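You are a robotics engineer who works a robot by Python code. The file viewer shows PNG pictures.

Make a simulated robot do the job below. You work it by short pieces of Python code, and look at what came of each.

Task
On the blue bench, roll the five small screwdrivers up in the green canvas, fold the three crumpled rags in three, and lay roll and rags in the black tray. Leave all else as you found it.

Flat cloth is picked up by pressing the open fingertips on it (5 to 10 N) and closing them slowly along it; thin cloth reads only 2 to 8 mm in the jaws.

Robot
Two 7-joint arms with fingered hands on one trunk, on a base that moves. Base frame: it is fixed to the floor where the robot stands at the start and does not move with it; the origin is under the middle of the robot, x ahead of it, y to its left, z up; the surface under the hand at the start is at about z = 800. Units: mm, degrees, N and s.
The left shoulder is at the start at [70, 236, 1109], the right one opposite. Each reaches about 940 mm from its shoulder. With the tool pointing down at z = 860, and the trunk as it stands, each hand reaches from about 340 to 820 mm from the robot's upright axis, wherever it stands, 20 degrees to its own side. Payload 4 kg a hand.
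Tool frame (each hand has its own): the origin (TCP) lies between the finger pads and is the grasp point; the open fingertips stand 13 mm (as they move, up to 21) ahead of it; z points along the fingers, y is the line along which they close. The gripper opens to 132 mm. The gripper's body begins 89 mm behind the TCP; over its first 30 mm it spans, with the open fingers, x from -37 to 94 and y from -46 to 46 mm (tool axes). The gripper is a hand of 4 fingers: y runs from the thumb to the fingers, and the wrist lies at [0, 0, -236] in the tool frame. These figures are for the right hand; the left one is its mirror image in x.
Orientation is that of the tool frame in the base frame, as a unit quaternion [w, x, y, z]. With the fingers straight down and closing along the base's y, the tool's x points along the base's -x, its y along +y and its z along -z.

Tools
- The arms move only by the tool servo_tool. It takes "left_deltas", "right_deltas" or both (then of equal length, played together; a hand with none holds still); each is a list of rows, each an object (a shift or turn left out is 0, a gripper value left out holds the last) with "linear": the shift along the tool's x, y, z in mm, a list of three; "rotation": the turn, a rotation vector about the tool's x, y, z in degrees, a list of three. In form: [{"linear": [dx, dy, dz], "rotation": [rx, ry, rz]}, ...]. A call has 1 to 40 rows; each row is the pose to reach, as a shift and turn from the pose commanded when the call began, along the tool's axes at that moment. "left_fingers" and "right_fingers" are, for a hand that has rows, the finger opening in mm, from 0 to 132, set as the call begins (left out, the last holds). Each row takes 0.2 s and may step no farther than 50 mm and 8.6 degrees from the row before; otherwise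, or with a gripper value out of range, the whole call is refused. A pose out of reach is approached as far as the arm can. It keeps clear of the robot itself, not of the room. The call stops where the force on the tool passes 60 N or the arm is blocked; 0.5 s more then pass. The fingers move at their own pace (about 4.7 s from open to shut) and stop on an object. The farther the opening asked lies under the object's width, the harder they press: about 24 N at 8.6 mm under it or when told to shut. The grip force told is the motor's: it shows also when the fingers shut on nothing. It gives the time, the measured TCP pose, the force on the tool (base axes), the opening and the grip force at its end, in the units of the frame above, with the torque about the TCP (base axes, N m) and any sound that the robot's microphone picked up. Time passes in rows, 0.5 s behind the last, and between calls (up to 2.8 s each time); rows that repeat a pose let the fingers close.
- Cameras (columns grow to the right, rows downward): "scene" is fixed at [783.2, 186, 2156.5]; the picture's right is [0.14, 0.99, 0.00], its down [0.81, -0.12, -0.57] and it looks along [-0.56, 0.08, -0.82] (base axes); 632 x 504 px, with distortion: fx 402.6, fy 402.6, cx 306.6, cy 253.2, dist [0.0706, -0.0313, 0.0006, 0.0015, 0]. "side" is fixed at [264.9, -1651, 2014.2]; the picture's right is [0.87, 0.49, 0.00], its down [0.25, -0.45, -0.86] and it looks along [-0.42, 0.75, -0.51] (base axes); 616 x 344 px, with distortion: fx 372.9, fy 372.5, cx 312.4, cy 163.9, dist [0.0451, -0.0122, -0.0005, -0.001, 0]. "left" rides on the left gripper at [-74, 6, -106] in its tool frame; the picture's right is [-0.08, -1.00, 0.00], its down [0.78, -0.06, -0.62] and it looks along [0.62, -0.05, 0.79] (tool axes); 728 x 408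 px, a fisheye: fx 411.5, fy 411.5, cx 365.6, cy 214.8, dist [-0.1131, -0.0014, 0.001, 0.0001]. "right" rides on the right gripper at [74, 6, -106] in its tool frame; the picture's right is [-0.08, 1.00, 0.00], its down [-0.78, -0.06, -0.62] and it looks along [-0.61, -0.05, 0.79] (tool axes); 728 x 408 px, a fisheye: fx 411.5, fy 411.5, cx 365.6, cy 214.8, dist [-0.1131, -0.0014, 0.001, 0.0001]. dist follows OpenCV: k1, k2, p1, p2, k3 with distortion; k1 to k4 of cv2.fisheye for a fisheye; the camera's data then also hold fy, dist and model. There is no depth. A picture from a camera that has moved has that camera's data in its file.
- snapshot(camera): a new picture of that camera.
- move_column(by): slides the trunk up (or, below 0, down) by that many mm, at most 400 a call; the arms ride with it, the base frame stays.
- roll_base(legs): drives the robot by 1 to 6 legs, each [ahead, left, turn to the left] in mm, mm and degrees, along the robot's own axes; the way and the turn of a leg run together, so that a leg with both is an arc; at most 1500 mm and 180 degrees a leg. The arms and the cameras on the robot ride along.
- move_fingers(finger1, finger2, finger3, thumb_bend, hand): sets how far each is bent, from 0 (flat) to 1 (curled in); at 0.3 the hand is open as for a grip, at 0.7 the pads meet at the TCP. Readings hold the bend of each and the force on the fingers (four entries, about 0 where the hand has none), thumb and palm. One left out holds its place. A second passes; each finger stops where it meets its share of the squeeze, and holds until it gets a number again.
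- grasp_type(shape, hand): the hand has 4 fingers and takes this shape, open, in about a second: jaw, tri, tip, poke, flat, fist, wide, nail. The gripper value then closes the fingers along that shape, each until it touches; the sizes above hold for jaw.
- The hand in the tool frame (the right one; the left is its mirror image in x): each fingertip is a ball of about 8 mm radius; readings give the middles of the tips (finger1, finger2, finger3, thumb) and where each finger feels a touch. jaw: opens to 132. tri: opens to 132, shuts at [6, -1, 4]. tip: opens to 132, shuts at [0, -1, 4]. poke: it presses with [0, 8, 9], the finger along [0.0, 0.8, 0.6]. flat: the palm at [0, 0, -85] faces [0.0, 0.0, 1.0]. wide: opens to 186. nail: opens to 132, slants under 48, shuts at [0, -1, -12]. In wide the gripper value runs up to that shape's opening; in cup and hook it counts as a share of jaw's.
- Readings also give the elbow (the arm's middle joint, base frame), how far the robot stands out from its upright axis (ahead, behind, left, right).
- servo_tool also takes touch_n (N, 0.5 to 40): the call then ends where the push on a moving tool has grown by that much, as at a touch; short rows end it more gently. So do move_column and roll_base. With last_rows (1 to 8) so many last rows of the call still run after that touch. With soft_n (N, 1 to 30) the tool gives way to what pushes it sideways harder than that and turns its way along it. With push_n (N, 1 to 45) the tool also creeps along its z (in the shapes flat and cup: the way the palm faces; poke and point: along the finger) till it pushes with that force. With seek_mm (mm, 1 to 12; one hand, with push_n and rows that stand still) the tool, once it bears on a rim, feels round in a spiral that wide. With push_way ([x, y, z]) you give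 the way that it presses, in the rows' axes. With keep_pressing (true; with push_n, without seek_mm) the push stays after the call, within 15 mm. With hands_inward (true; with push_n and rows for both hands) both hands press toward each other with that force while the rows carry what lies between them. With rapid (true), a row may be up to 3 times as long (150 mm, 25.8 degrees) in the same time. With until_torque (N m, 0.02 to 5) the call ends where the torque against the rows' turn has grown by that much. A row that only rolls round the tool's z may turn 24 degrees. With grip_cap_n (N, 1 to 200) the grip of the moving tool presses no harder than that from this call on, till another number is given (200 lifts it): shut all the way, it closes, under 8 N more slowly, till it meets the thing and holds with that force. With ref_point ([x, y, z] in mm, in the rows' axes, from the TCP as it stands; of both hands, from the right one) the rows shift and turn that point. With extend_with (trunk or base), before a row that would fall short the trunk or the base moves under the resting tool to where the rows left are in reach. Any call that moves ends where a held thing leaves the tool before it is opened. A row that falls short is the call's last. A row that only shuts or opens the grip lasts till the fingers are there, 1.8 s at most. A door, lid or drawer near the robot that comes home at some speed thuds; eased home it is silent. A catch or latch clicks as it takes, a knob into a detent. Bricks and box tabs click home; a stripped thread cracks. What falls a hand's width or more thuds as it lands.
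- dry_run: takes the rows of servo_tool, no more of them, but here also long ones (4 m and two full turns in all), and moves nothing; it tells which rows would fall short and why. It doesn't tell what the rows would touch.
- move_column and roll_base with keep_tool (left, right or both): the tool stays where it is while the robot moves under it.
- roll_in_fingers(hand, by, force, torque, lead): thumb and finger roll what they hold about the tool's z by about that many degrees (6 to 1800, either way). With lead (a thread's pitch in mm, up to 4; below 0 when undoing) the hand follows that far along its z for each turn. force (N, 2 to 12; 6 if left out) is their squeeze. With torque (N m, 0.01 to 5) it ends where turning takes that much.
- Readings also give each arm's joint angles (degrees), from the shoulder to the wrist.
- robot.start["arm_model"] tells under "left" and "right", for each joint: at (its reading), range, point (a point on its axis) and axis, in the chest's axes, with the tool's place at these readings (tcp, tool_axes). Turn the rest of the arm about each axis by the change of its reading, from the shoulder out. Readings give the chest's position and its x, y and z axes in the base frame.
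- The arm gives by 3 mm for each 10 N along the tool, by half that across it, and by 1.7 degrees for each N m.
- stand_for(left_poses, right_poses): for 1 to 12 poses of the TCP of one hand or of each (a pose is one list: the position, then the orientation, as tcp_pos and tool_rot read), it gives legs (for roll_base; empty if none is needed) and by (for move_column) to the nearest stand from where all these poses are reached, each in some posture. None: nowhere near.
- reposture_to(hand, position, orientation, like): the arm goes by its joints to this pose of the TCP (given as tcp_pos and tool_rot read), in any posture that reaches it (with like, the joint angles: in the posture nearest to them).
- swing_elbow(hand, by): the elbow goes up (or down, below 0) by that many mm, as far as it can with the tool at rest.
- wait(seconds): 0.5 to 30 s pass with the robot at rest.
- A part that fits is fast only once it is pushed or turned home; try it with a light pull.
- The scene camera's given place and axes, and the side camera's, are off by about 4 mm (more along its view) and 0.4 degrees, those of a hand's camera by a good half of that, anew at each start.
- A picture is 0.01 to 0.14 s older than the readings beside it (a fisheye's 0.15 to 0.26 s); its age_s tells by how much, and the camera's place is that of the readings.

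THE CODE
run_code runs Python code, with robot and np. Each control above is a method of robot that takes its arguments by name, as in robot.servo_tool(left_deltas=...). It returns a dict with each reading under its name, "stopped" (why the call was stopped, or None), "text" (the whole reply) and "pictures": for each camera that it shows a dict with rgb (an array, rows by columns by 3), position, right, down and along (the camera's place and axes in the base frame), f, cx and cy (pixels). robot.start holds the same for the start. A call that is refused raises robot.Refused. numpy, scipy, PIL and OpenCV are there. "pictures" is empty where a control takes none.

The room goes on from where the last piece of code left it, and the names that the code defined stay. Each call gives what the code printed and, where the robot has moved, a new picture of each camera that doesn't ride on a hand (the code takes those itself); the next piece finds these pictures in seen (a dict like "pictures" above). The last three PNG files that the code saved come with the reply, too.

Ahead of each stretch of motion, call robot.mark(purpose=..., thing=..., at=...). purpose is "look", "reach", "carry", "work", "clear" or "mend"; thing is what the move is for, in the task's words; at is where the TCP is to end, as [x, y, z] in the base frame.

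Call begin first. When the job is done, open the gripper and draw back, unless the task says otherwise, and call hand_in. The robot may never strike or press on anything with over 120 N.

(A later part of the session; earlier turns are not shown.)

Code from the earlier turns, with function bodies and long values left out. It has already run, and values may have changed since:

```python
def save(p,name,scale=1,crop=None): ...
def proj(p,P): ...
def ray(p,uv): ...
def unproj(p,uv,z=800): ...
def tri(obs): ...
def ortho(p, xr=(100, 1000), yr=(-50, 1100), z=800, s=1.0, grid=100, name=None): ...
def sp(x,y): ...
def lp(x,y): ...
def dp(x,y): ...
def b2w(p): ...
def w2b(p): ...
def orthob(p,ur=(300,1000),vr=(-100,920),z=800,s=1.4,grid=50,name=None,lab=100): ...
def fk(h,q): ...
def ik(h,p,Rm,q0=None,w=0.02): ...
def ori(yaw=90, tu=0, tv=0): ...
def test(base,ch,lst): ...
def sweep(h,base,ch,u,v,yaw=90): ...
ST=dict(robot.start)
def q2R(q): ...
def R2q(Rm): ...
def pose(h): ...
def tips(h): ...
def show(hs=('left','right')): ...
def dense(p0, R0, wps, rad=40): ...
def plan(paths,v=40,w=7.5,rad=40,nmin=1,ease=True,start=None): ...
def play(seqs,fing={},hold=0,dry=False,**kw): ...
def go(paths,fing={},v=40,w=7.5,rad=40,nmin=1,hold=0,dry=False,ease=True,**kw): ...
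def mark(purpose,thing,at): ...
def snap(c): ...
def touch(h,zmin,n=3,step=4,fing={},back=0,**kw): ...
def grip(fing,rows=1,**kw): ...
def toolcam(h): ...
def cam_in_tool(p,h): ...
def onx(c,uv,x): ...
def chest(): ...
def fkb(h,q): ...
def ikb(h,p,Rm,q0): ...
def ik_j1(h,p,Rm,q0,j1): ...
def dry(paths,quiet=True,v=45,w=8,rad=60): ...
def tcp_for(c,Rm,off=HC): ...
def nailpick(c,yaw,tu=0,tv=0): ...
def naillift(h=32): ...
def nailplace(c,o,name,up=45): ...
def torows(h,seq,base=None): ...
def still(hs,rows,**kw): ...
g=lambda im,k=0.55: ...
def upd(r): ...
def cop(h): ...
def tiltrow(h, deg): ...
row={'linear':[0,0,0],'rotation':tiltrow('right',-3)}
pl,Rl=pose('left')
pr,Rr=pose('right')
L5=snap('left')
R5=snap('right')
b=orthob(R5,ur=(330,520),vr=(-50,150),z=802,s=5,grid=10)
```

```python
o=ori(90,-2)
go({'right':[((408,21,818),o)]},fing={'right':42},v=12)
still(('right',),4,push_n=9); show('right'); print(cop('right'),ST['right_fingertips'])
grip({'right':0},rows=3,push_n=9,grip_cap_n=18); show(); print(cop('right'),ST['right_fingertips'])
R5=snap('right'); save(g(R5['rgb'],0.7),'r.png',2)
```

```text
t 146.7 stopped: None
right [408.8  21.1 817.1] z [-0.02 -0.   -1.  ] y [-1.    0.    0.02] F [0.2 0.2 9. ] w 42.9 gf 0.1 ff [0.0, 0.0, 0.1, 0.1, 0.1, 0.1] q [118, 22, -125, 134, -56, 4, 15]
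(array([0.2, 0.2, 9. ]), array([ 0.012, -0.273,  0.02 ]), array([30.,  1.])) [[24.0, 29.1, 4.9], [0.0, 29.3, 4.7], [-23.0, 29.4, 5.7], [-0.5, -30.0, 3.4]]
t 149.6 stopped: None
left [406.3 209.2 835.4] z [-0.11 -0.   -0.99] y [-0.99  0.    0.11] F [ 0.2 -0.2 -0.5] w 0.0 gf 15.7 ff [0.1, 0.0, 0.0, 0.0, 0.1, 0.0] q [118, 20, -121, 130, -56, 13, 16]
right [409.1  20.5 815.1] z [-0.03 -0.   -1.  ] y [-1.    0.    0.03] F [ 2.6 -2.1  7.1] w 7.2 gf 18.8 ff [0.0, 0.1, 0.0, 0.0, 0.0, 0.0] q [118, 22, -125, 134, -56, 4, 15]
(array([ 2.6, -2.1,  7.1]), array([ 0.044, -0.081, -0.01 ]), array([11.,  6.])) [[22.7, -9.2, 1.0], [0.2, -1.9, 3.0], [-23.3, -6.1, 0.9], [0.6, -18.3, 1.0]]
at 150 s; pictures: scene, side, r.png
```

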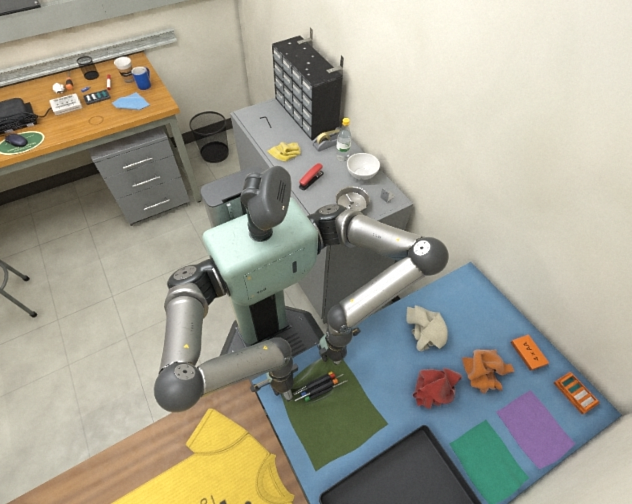

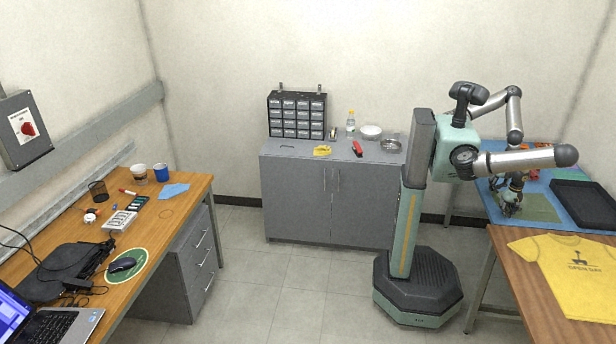

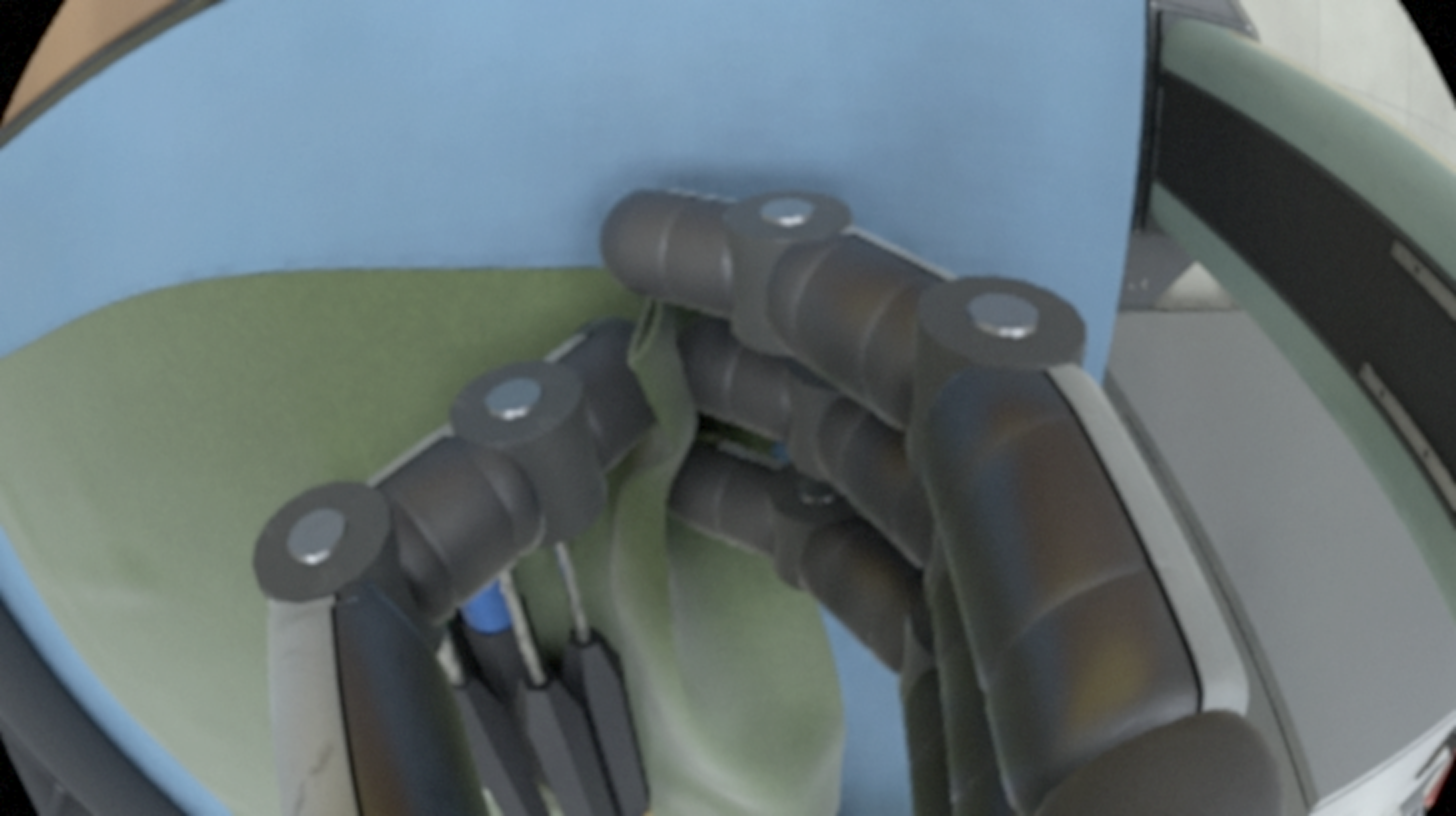

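```python
mark('work','green canvas',(480,210,845))
go({'left':[((420,209,850),ori(90,-12)),((445,208,860),ori(90,-20))],'right':[((412,22,835),ori(90,-10)),((432,24,846),ori(90,-20))]},v=9); show()
L5=snap('left'); R5=snap('right'); save(g(L5['rgb'],0.7),'l.png',2); save(g(R5['rgb'],0.7),'r.png',2)
S=snap('scene'); save(g(orthob(S,ur=(320,720),vr=(-80,320),s=2.5),0.8),'o1.png')
```

```text
t 152.5 stopped: None
left [445.1 207.9 859.6] z [-0.34  0.   -0.94] y [-0.94 -0.    0.34] F [ 0.1  0.1 -0.8] w 0.0 gf 3.4 ff [0.0, 0.1, 0.0, 0.1, 0.0, 0.0] q [117, 18, -122, 112, -59, 35, 1]
right [431.3  24.  842.8] z [-0.35 -0.   -0.94] y [-0.94  0.    0.35] F [ 0.2 -0.2 -1.4] w 4.6 gf 18.6 ff [0.0, 0.1, 0.0, 0.0, 0.0, 0.0] q [117, 22, -125, 116, -58, 32, 0]
at 152 s; pictures: scene, side, l.png, r.png, o1.png
```

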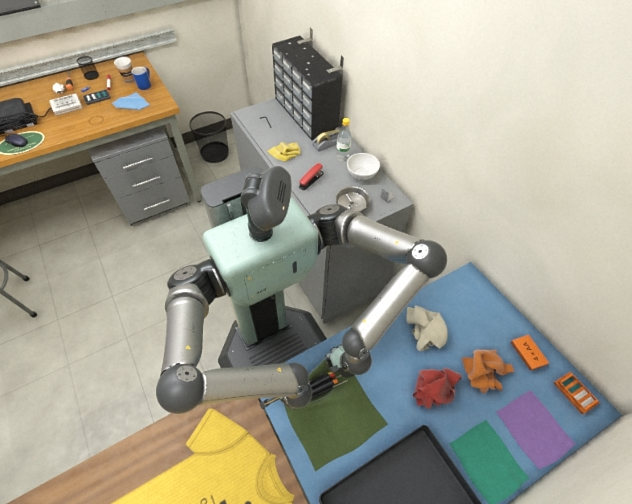

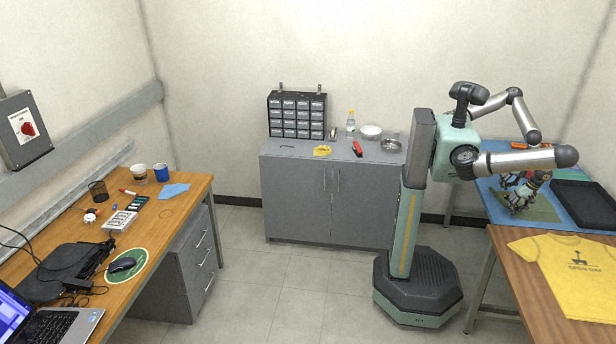

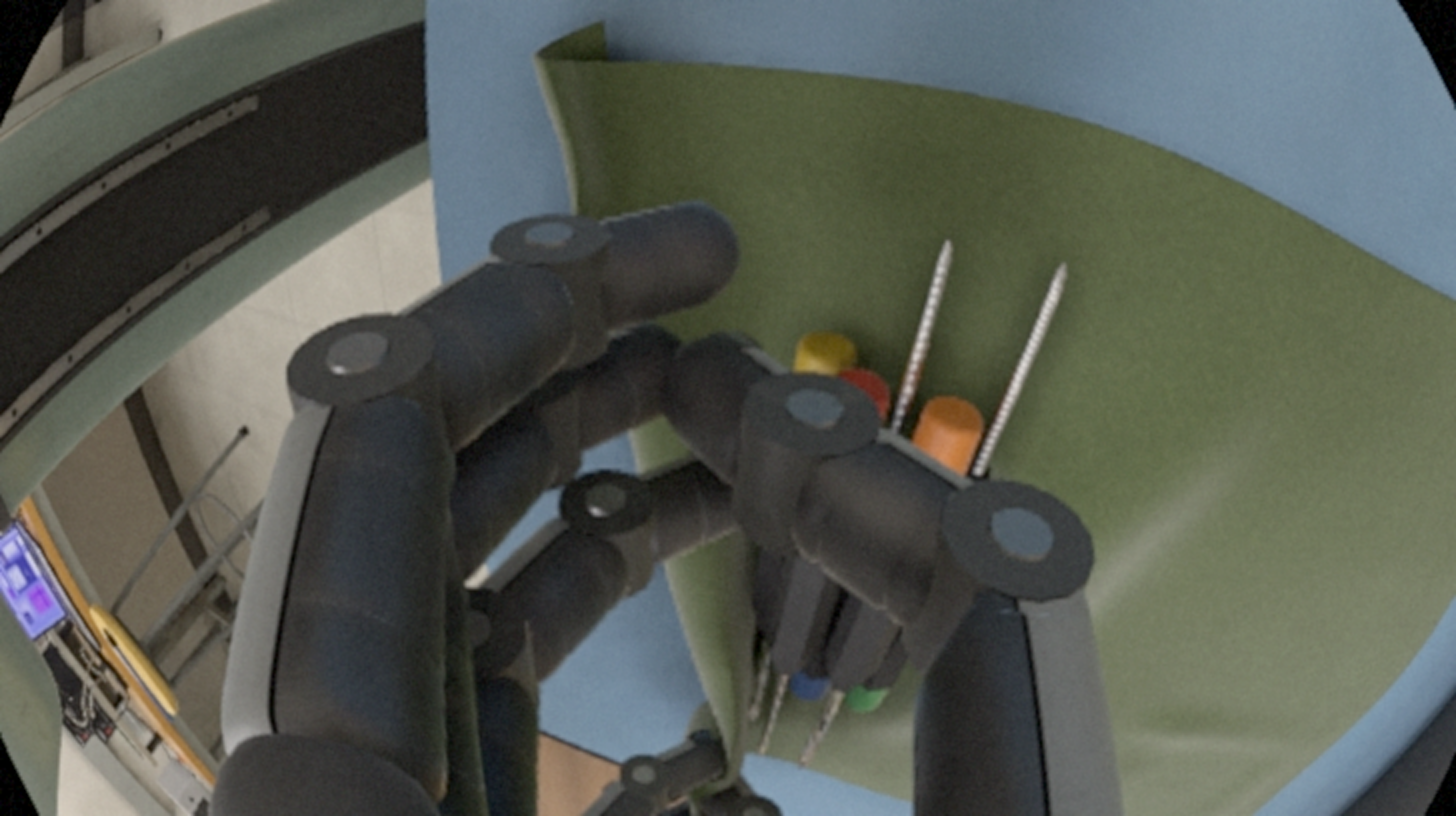

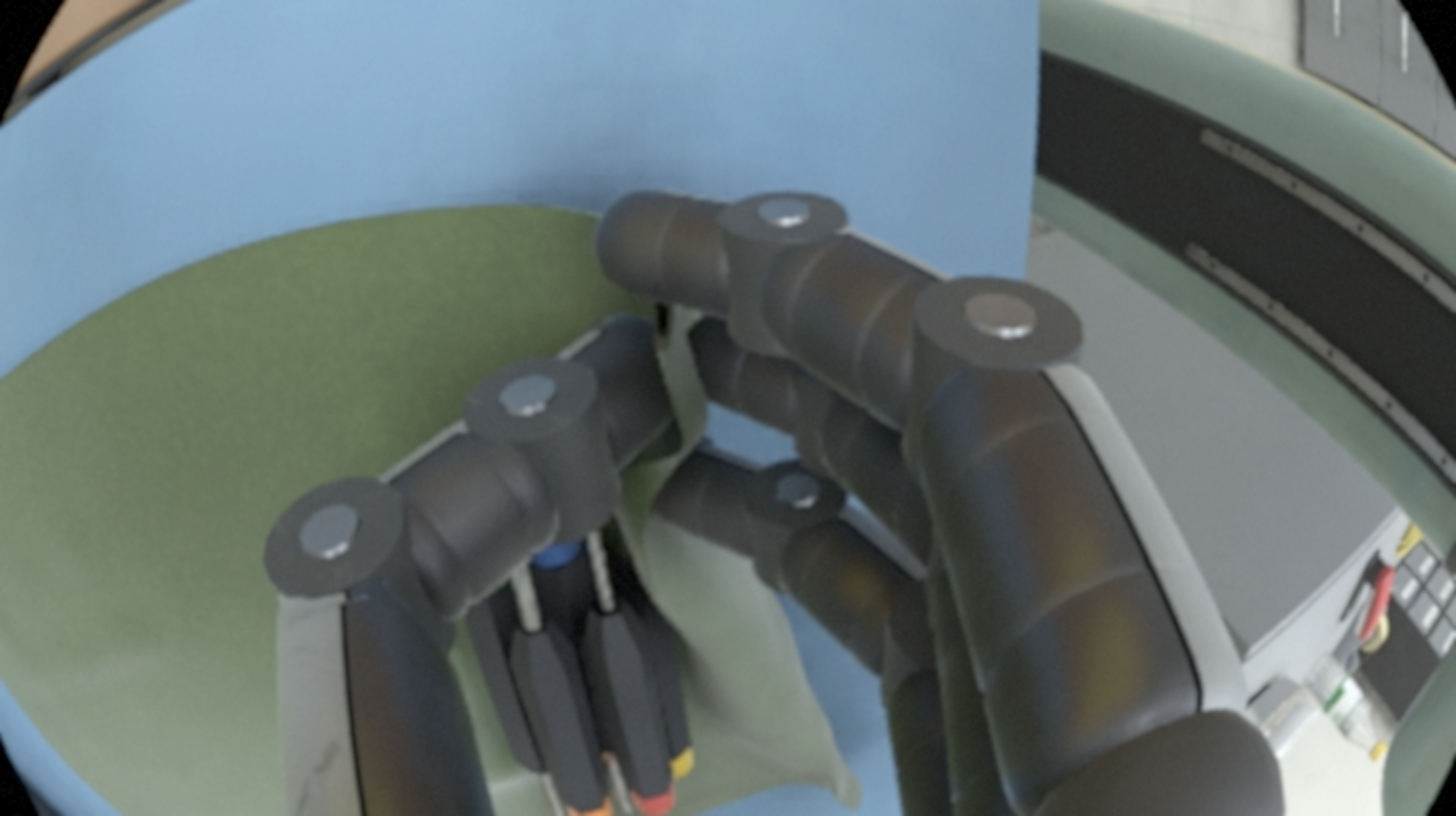

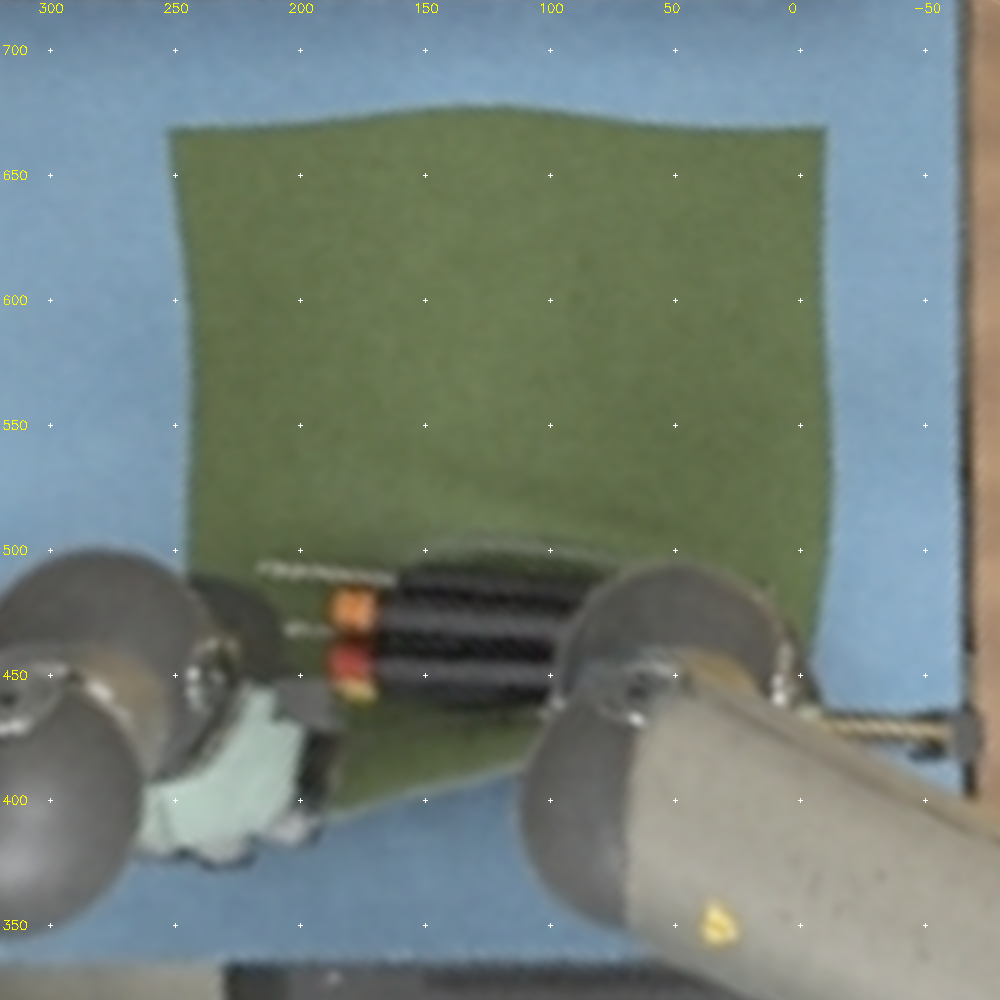

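```python
mark('mend','green canvas',(415,226,815))
go({'left':[((418,226,845),ori(90,-2))]},fing={'left':48},nmin=8); show()
L5=snap('left'); save(g(L5['rgb'],0.7),'l.png',2)
b=orthob(L5,ur=(330,520),vr=(100,300),z=802,s=5,grid=10); save(g(b,0.7),'o2.png')
```

```text
t 154.4 stopped: None
left [417.9 225.  845. ] z [-0.04 -0.   -1.  ] y [-1.   -0.    0.04] F [ 0.3 -0.  -0.2] w 47.1 gf 0.0 ff [0.0, 0.0, 0.0, 0.0, 0.0, 0.0] q [120, 22, -121, 133, -57, 10, 15]
right [431.5  24.3 843.1] z [-0.35 -0.   -0.94] y [-0.94  0.    0.35] F [-0.1 -0.2 -0.9] w 4.6 gf 18.2 ff [0.0, 0.1, 0.0, 0.0, 0.1, 0.0] q [117, 22, -125, 116, -58, 32, 0]
at 154 s; pictures: scene, side, l.png, o2.png
```

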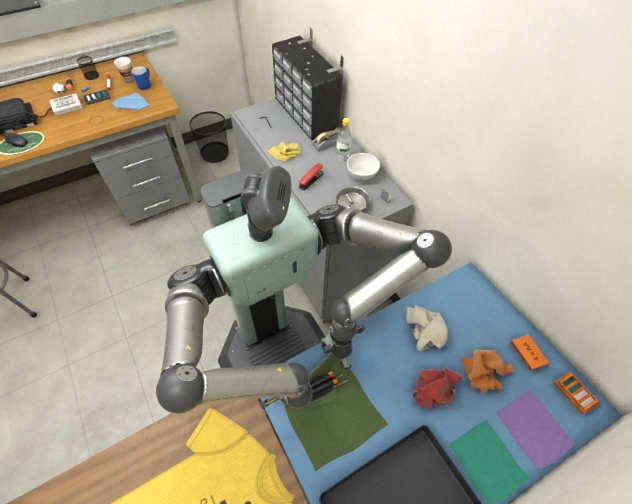

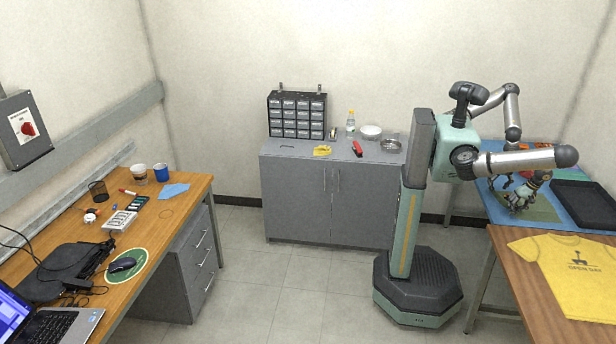

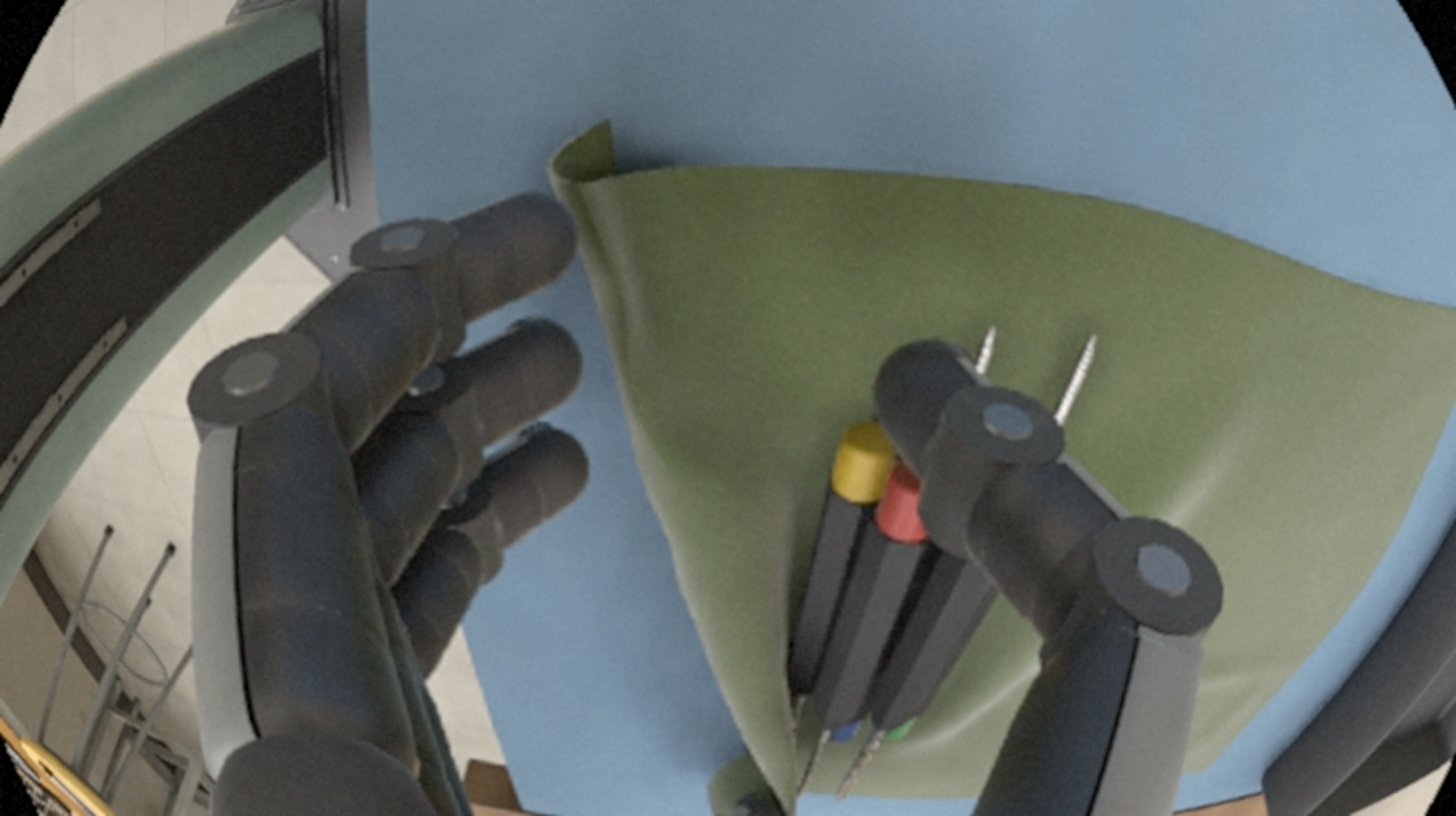

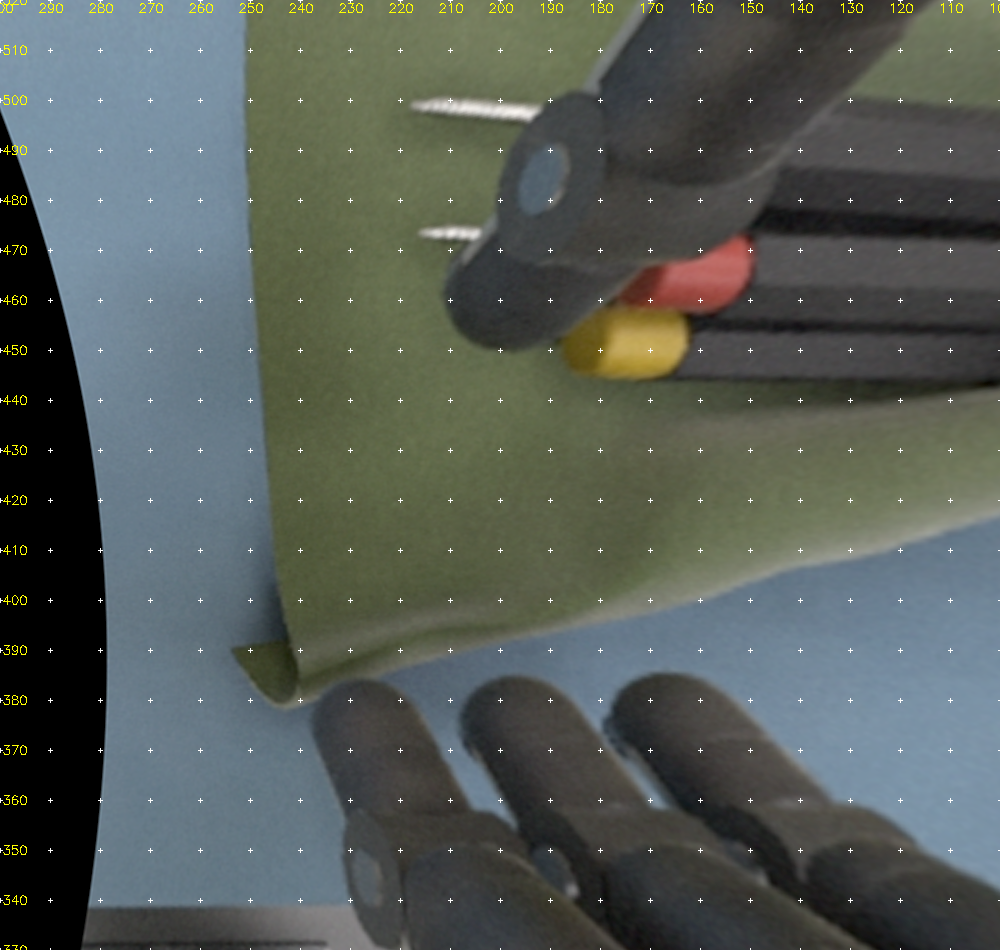

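```python
o=ori(90,-2)
go({'left':[((402,222,826),o),((402,222,817),o)]},fing={'left':42},v=12)
still(('left',),4,push_n=8); show('left'); print(cop('left'),ST['left_fingertips'])
grip({'left':0},rows=3,push_n=8,grip_cap_n=18); show(); print(cop('left'),ST['left_fingertips'])
L5=snap('left'); save(g(L5['rgb'],0.7),'l.png',2)
```

```text
t 156.7 stopped: None
left [401.9 222.6 814.3] z [-0.03  0.01 -1.  ] y [-1.   -0.    0.03] F [0.2 1.6 7.6] w 42.6 gf 0.0 ff [0.0, 0.0, 0.1, 0.0, 3.1, 0.0] q [116, 19, -123, 134, -56, 4, 18]
(array([0.2, 1.6, 7.6]), array([-0.044, -0.197,  0.05 ]), array([26., -6.])) [[-22.8, 29.4, 5.2], [0.1, 28.5, 5.0], [22.9, 28.5, 5.2], [-0.2, -29.9, 3.5]]
t 160.9 stopped: None
left [403.8 222.1 815.6] z [-0.03 -0.   -1.  ] y [-1.    0.    0.03] F [ 4.8 -0.5  6.8] w 0.0 gf 17.8 ff [0.0, 0.7, 0.1, 0.0, 0.6, 0.0] q [117, 20, -123, 134, -56, 4, 17]
right [431.6  24.3 843.2] z [-0.35 -0.   -0.94] y [-0.94  0.    0.35] F [-0.2  0.1 -1.4] w 4.6 gf 17.5 ff [0.1, 0.1, 0.0, 0.0, 0.0, 0.0] q [117, 22, -125, 116, -58, 32, 0]
(array([ 4.8, -0.5,  6.8]), array([ 0.038, -0.068,  0.   ]), array([10.,  6.])) [[-22.8, -8.9, 0.2], [-0.4, 5.7, 7.2], [22.9, -8.2, 0.4], [-0.1, -11.6, 4.6]]
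at 161 s; pictures: scene, side, l.png
```

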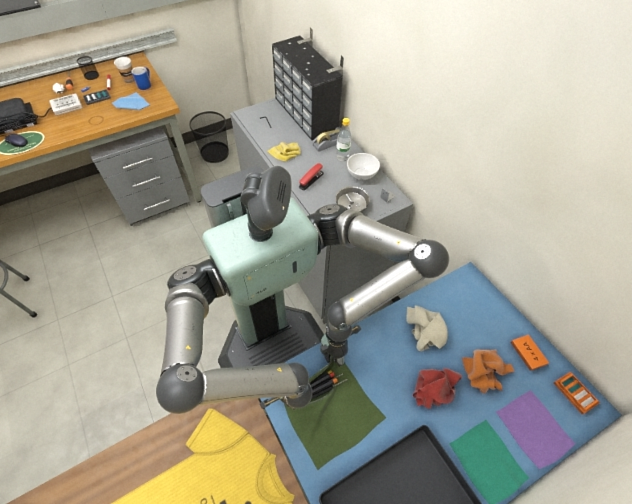

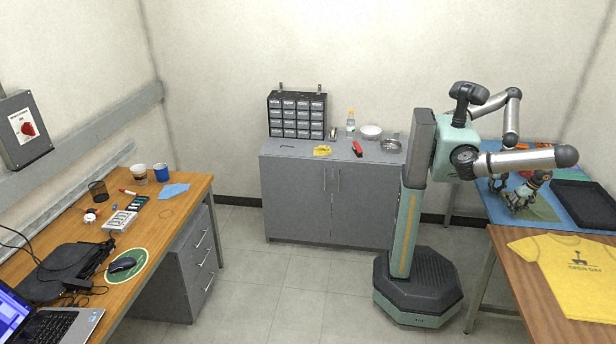

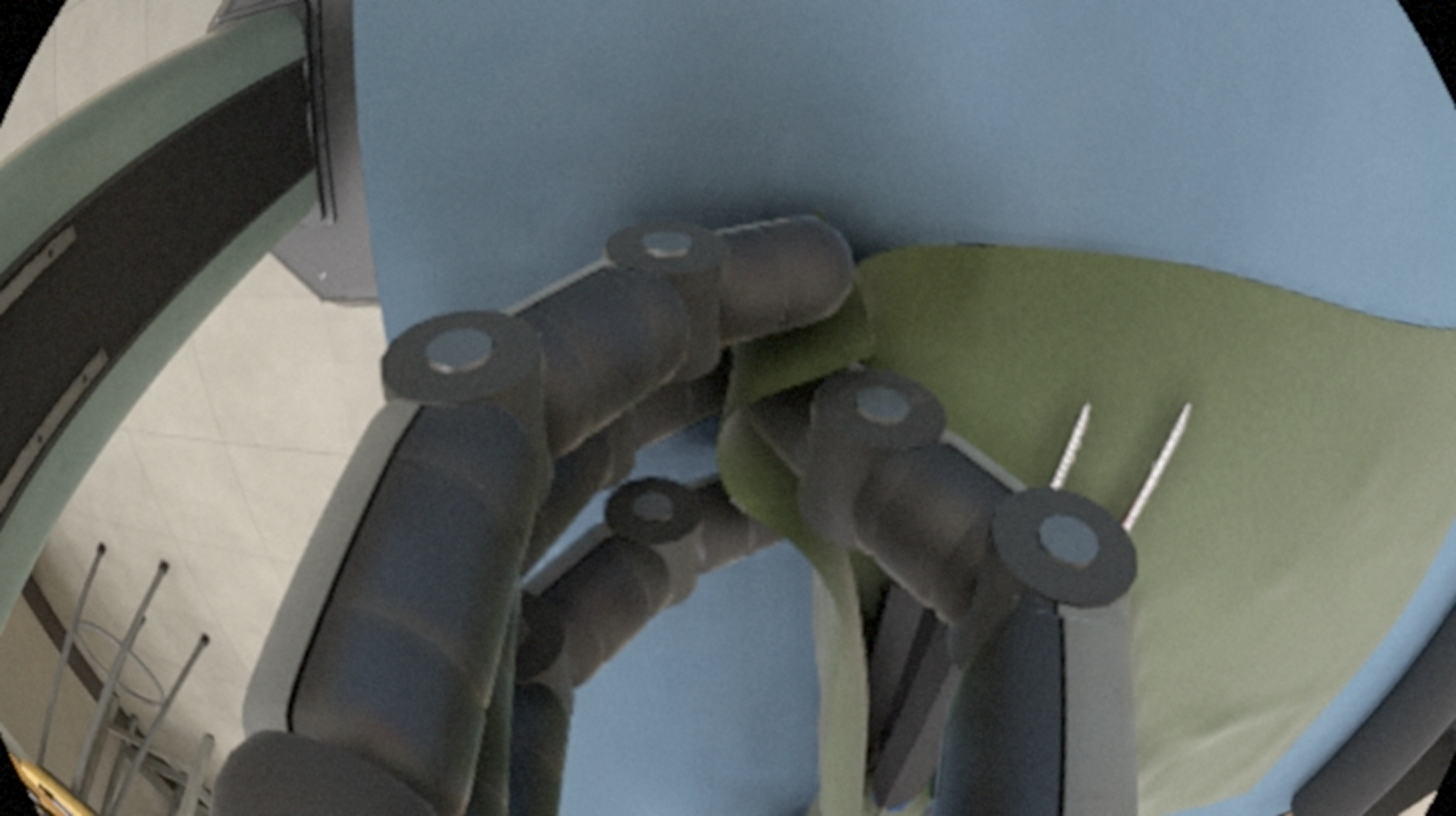

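```python
mark('work','green canvas',(490,222,835))
PL=np.array([0,-3,6.]);PR=np.array([0,-10,3.])
def wpL(c,o): return (tcp_for(c,o,PL),o)
def wpR(c,o): return (tcp_for(c,o,PR),o)
go({'left':[wpL((418,224,833),ori(90,-12)),wpL((442,226,843),ori(90,-22)),wpL((472,226,842),ori(90,-32))],
    'right':[wpR((440,24,838),ori(90,-20)),wpR((445,23,841),ori(90,-22)),wpR((470,22,840),ori(90,-32))]},v=9); show()
def looks(s=2,k=0.7,ur=(320,720),vr=(-80,320),ss=2.5):
    global L5,R5,S5
    L5=snap('left'); R5=snap('right'); S5=snap('scene')
    save(np.vstack([g(L5['rgb'],k),g(R5['rgb'],k)]),'lr.png',s); save(g(orthob(S5,ur=ur,vr=vr,s=ss),0.8),'o1.png')
looks(1.6,ss=2)
```

```text
t 163.6 stopped: None
left [471.2 225.8 845.2] z [-0.54  0.   -0.84] y [-0.84  0.    0.54] F [-0.2 -2.  -0.5] w 0.0 gf 18.3 ff [0.0, 0.0, 0.0, 0.0, 0.0, 0.1] q [113, 13, -130, 96, -62, 51, -14]
right [463.   22.7 847.5] z [-0.53  0.   -0.85] y [-0.85 -0.    0.53] F [ 0.5  1.4 -1.4] w 4.2 gf 18.2 ff [0.0, 0.0, 0.0, 0.0, 0.0, 0.1] q [114, 16, -130, 99, -62, 49, -13]
at 164 s; pictures: scene, side, lr.png, o1.png
```

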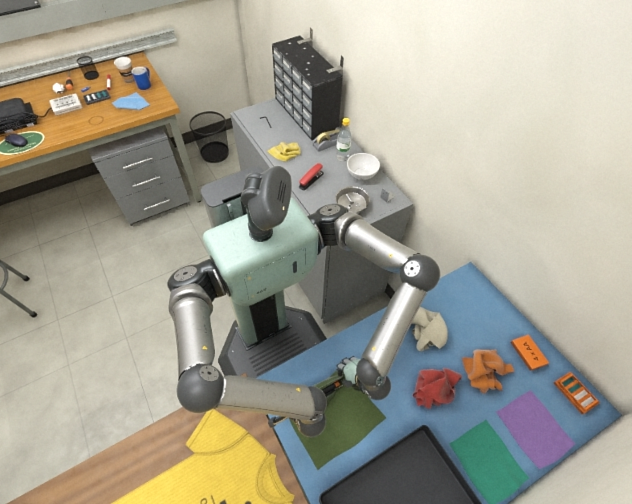

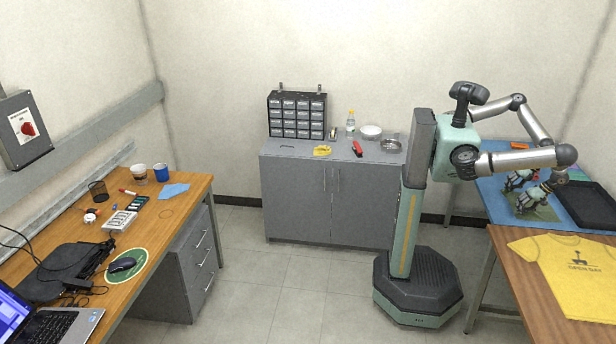

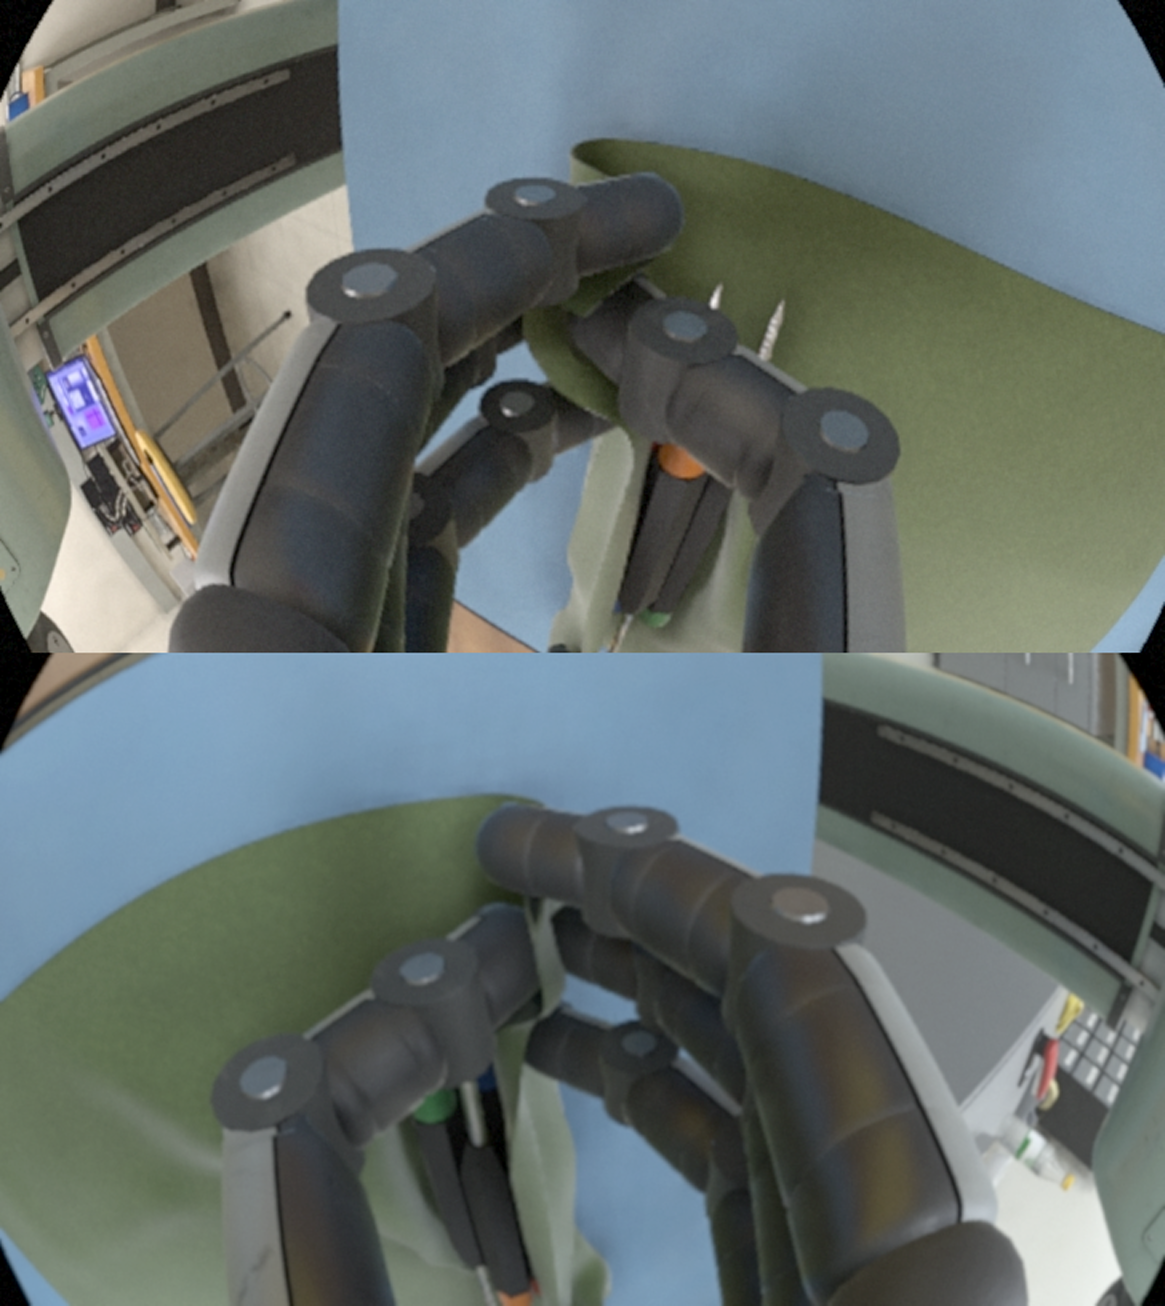

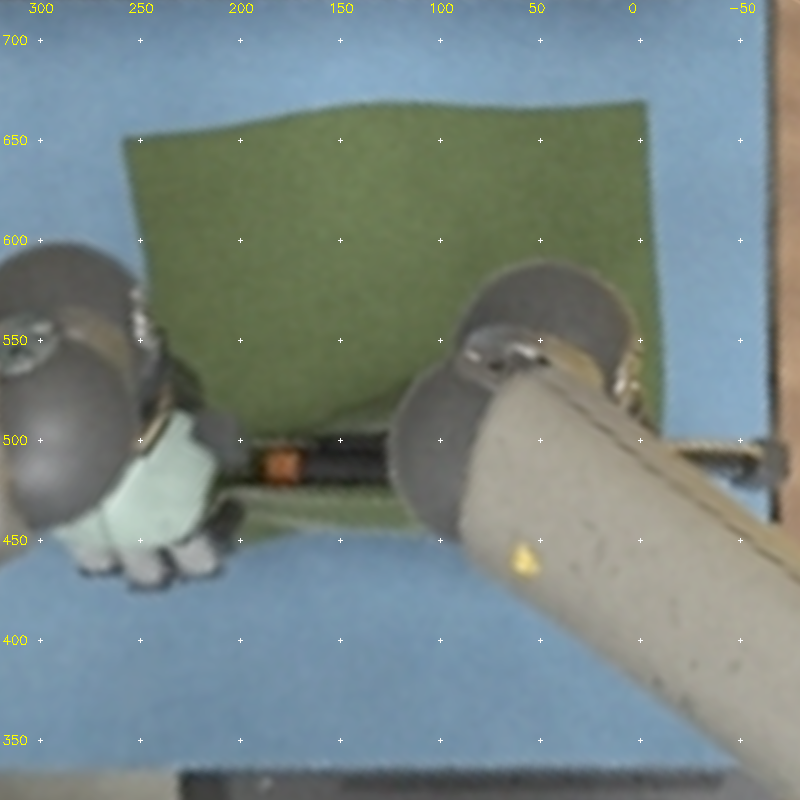

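```python
mark('work','green canvas',(520,224,830))
go({'left':[wpL((500,225,838),ori(90,-38)),wpL((522,224,828),ori(90,-42))],
    'right':[wpR((498,23,837),ori(90,-38)),wpR((520,24,828),ori(90,-42))]},v=8); show()
looks(1.6,ss=2)
```

```text
t 166.4 stopped: None
left [524.5 224.1 835.2] z [-0.67  0.   -0.74] y [-0.74 -0.    0.67] F [-0.2 -0.9 -0.6] w 0.0 gf 18.0 ff [0.1, 0.0, 0.0, 0.0, 0.1, 0.1] q [108, -3, -146, 69, -66, 75, -34]
right [514.9  23.5 836.7] z [-0.67 -0.   -0.74] y [-0.74  0.01  0.67] F [ 0.3  0.4 -1.4] w 4.2 gf 17.5 ff [0.0, 0.0, 0.0, 0.0, 0.0, 0.0] q [110, 0, -145, 74, -64, 72, -31]
at 166 s; pictures: scene, side, lr.png, o1.png
```

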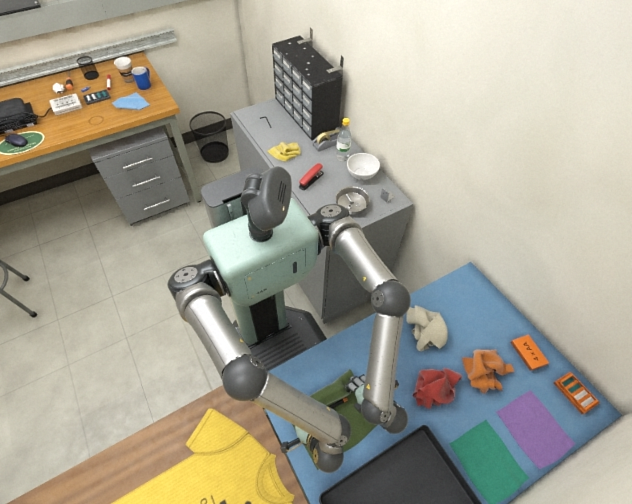

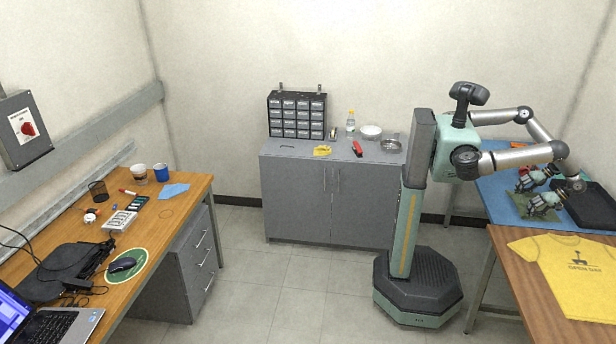

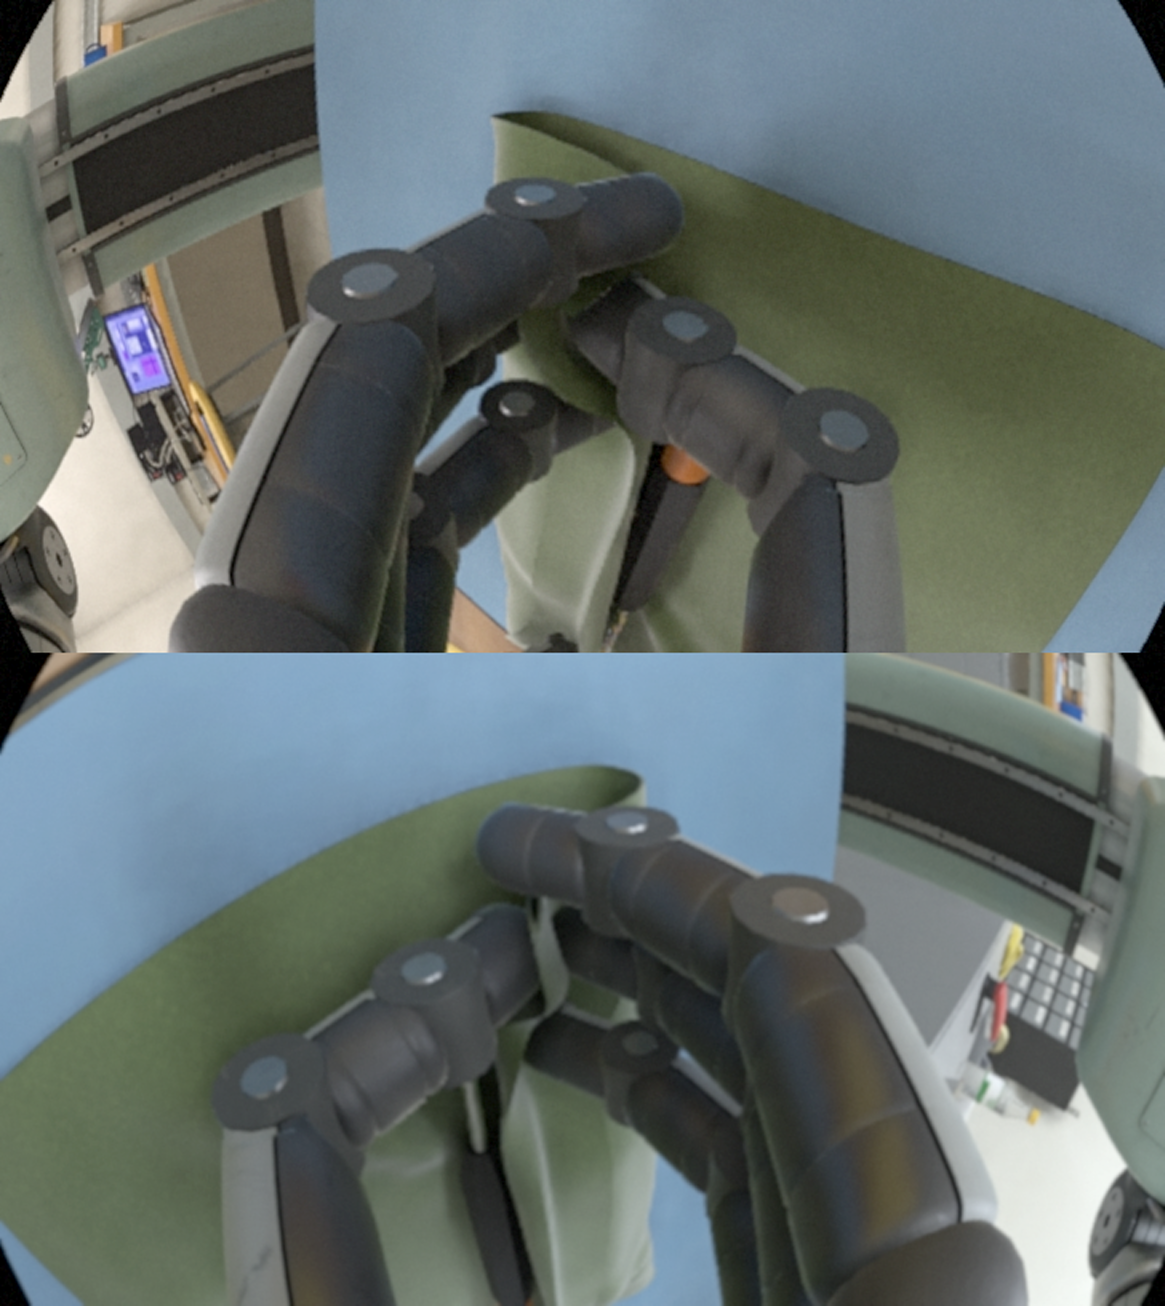

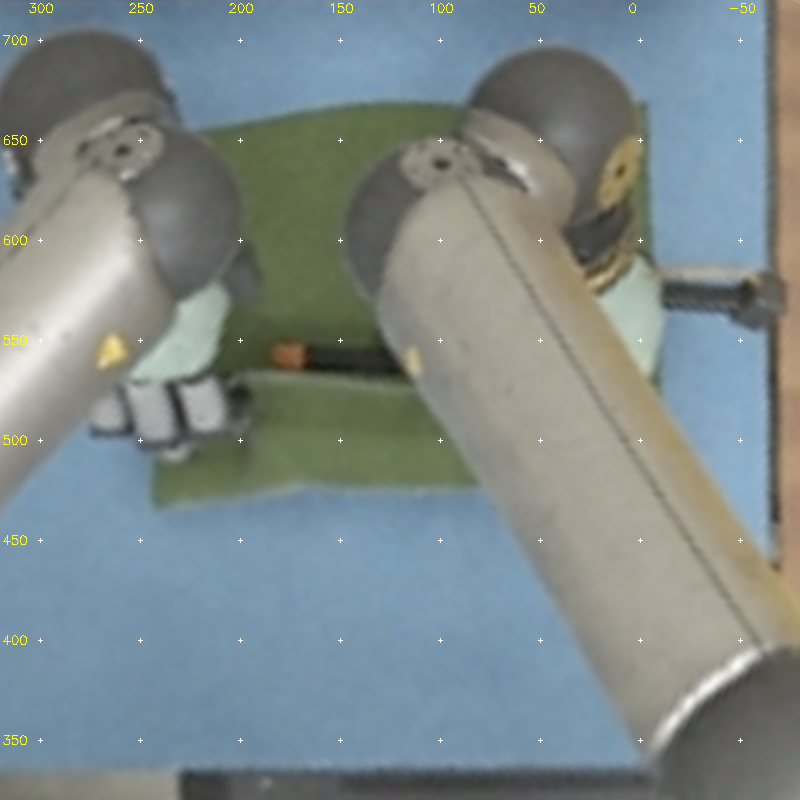

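```python
mark('clear','green canvas',(500,230,900))
pl,Rl=pose('left');pr,Rr=pose('right')
grip({'left':24,'right':26})
go({'left':[(pl+[8,3,25],ori(90,-36)),((515,225,895),ori(90,-10))],'right':[(pr+[8,-3,25],ori(90,-36)),((505,-30,895),ori(90,-10))]},fing={'left':90,'right':40},v=20,nmin=8); show()
looks(1.6,ss=2.5)
```

```text
t 169.5 stopped: None
left [514.  225.1 894.6] z [-0.18 -0.01 -0.98] y [-0.98 -0.    0.18] F [-0.2  0.3 -0.9] w 89.7 gf 0.1 ff [0.0, 0.1, 0.0, 0.0, 0.0, 0.0] q [120, 21, -120, 108, -65, 32, -6]
right [504.  -30.4 894.9] z [-0.18  0.01 -0.98] y [-0.98 -0.    0.18] F [ 0.5 -0.2 -1.2] w 39.1 gf 0.0 ff [0.0, 0.0, 0.0, 0.0, 0.0, 0.0] q [124, 30, -125, 114, -65, 30, -12]
at 170 s; pictures: scene, side, lr.png, o1.png
```

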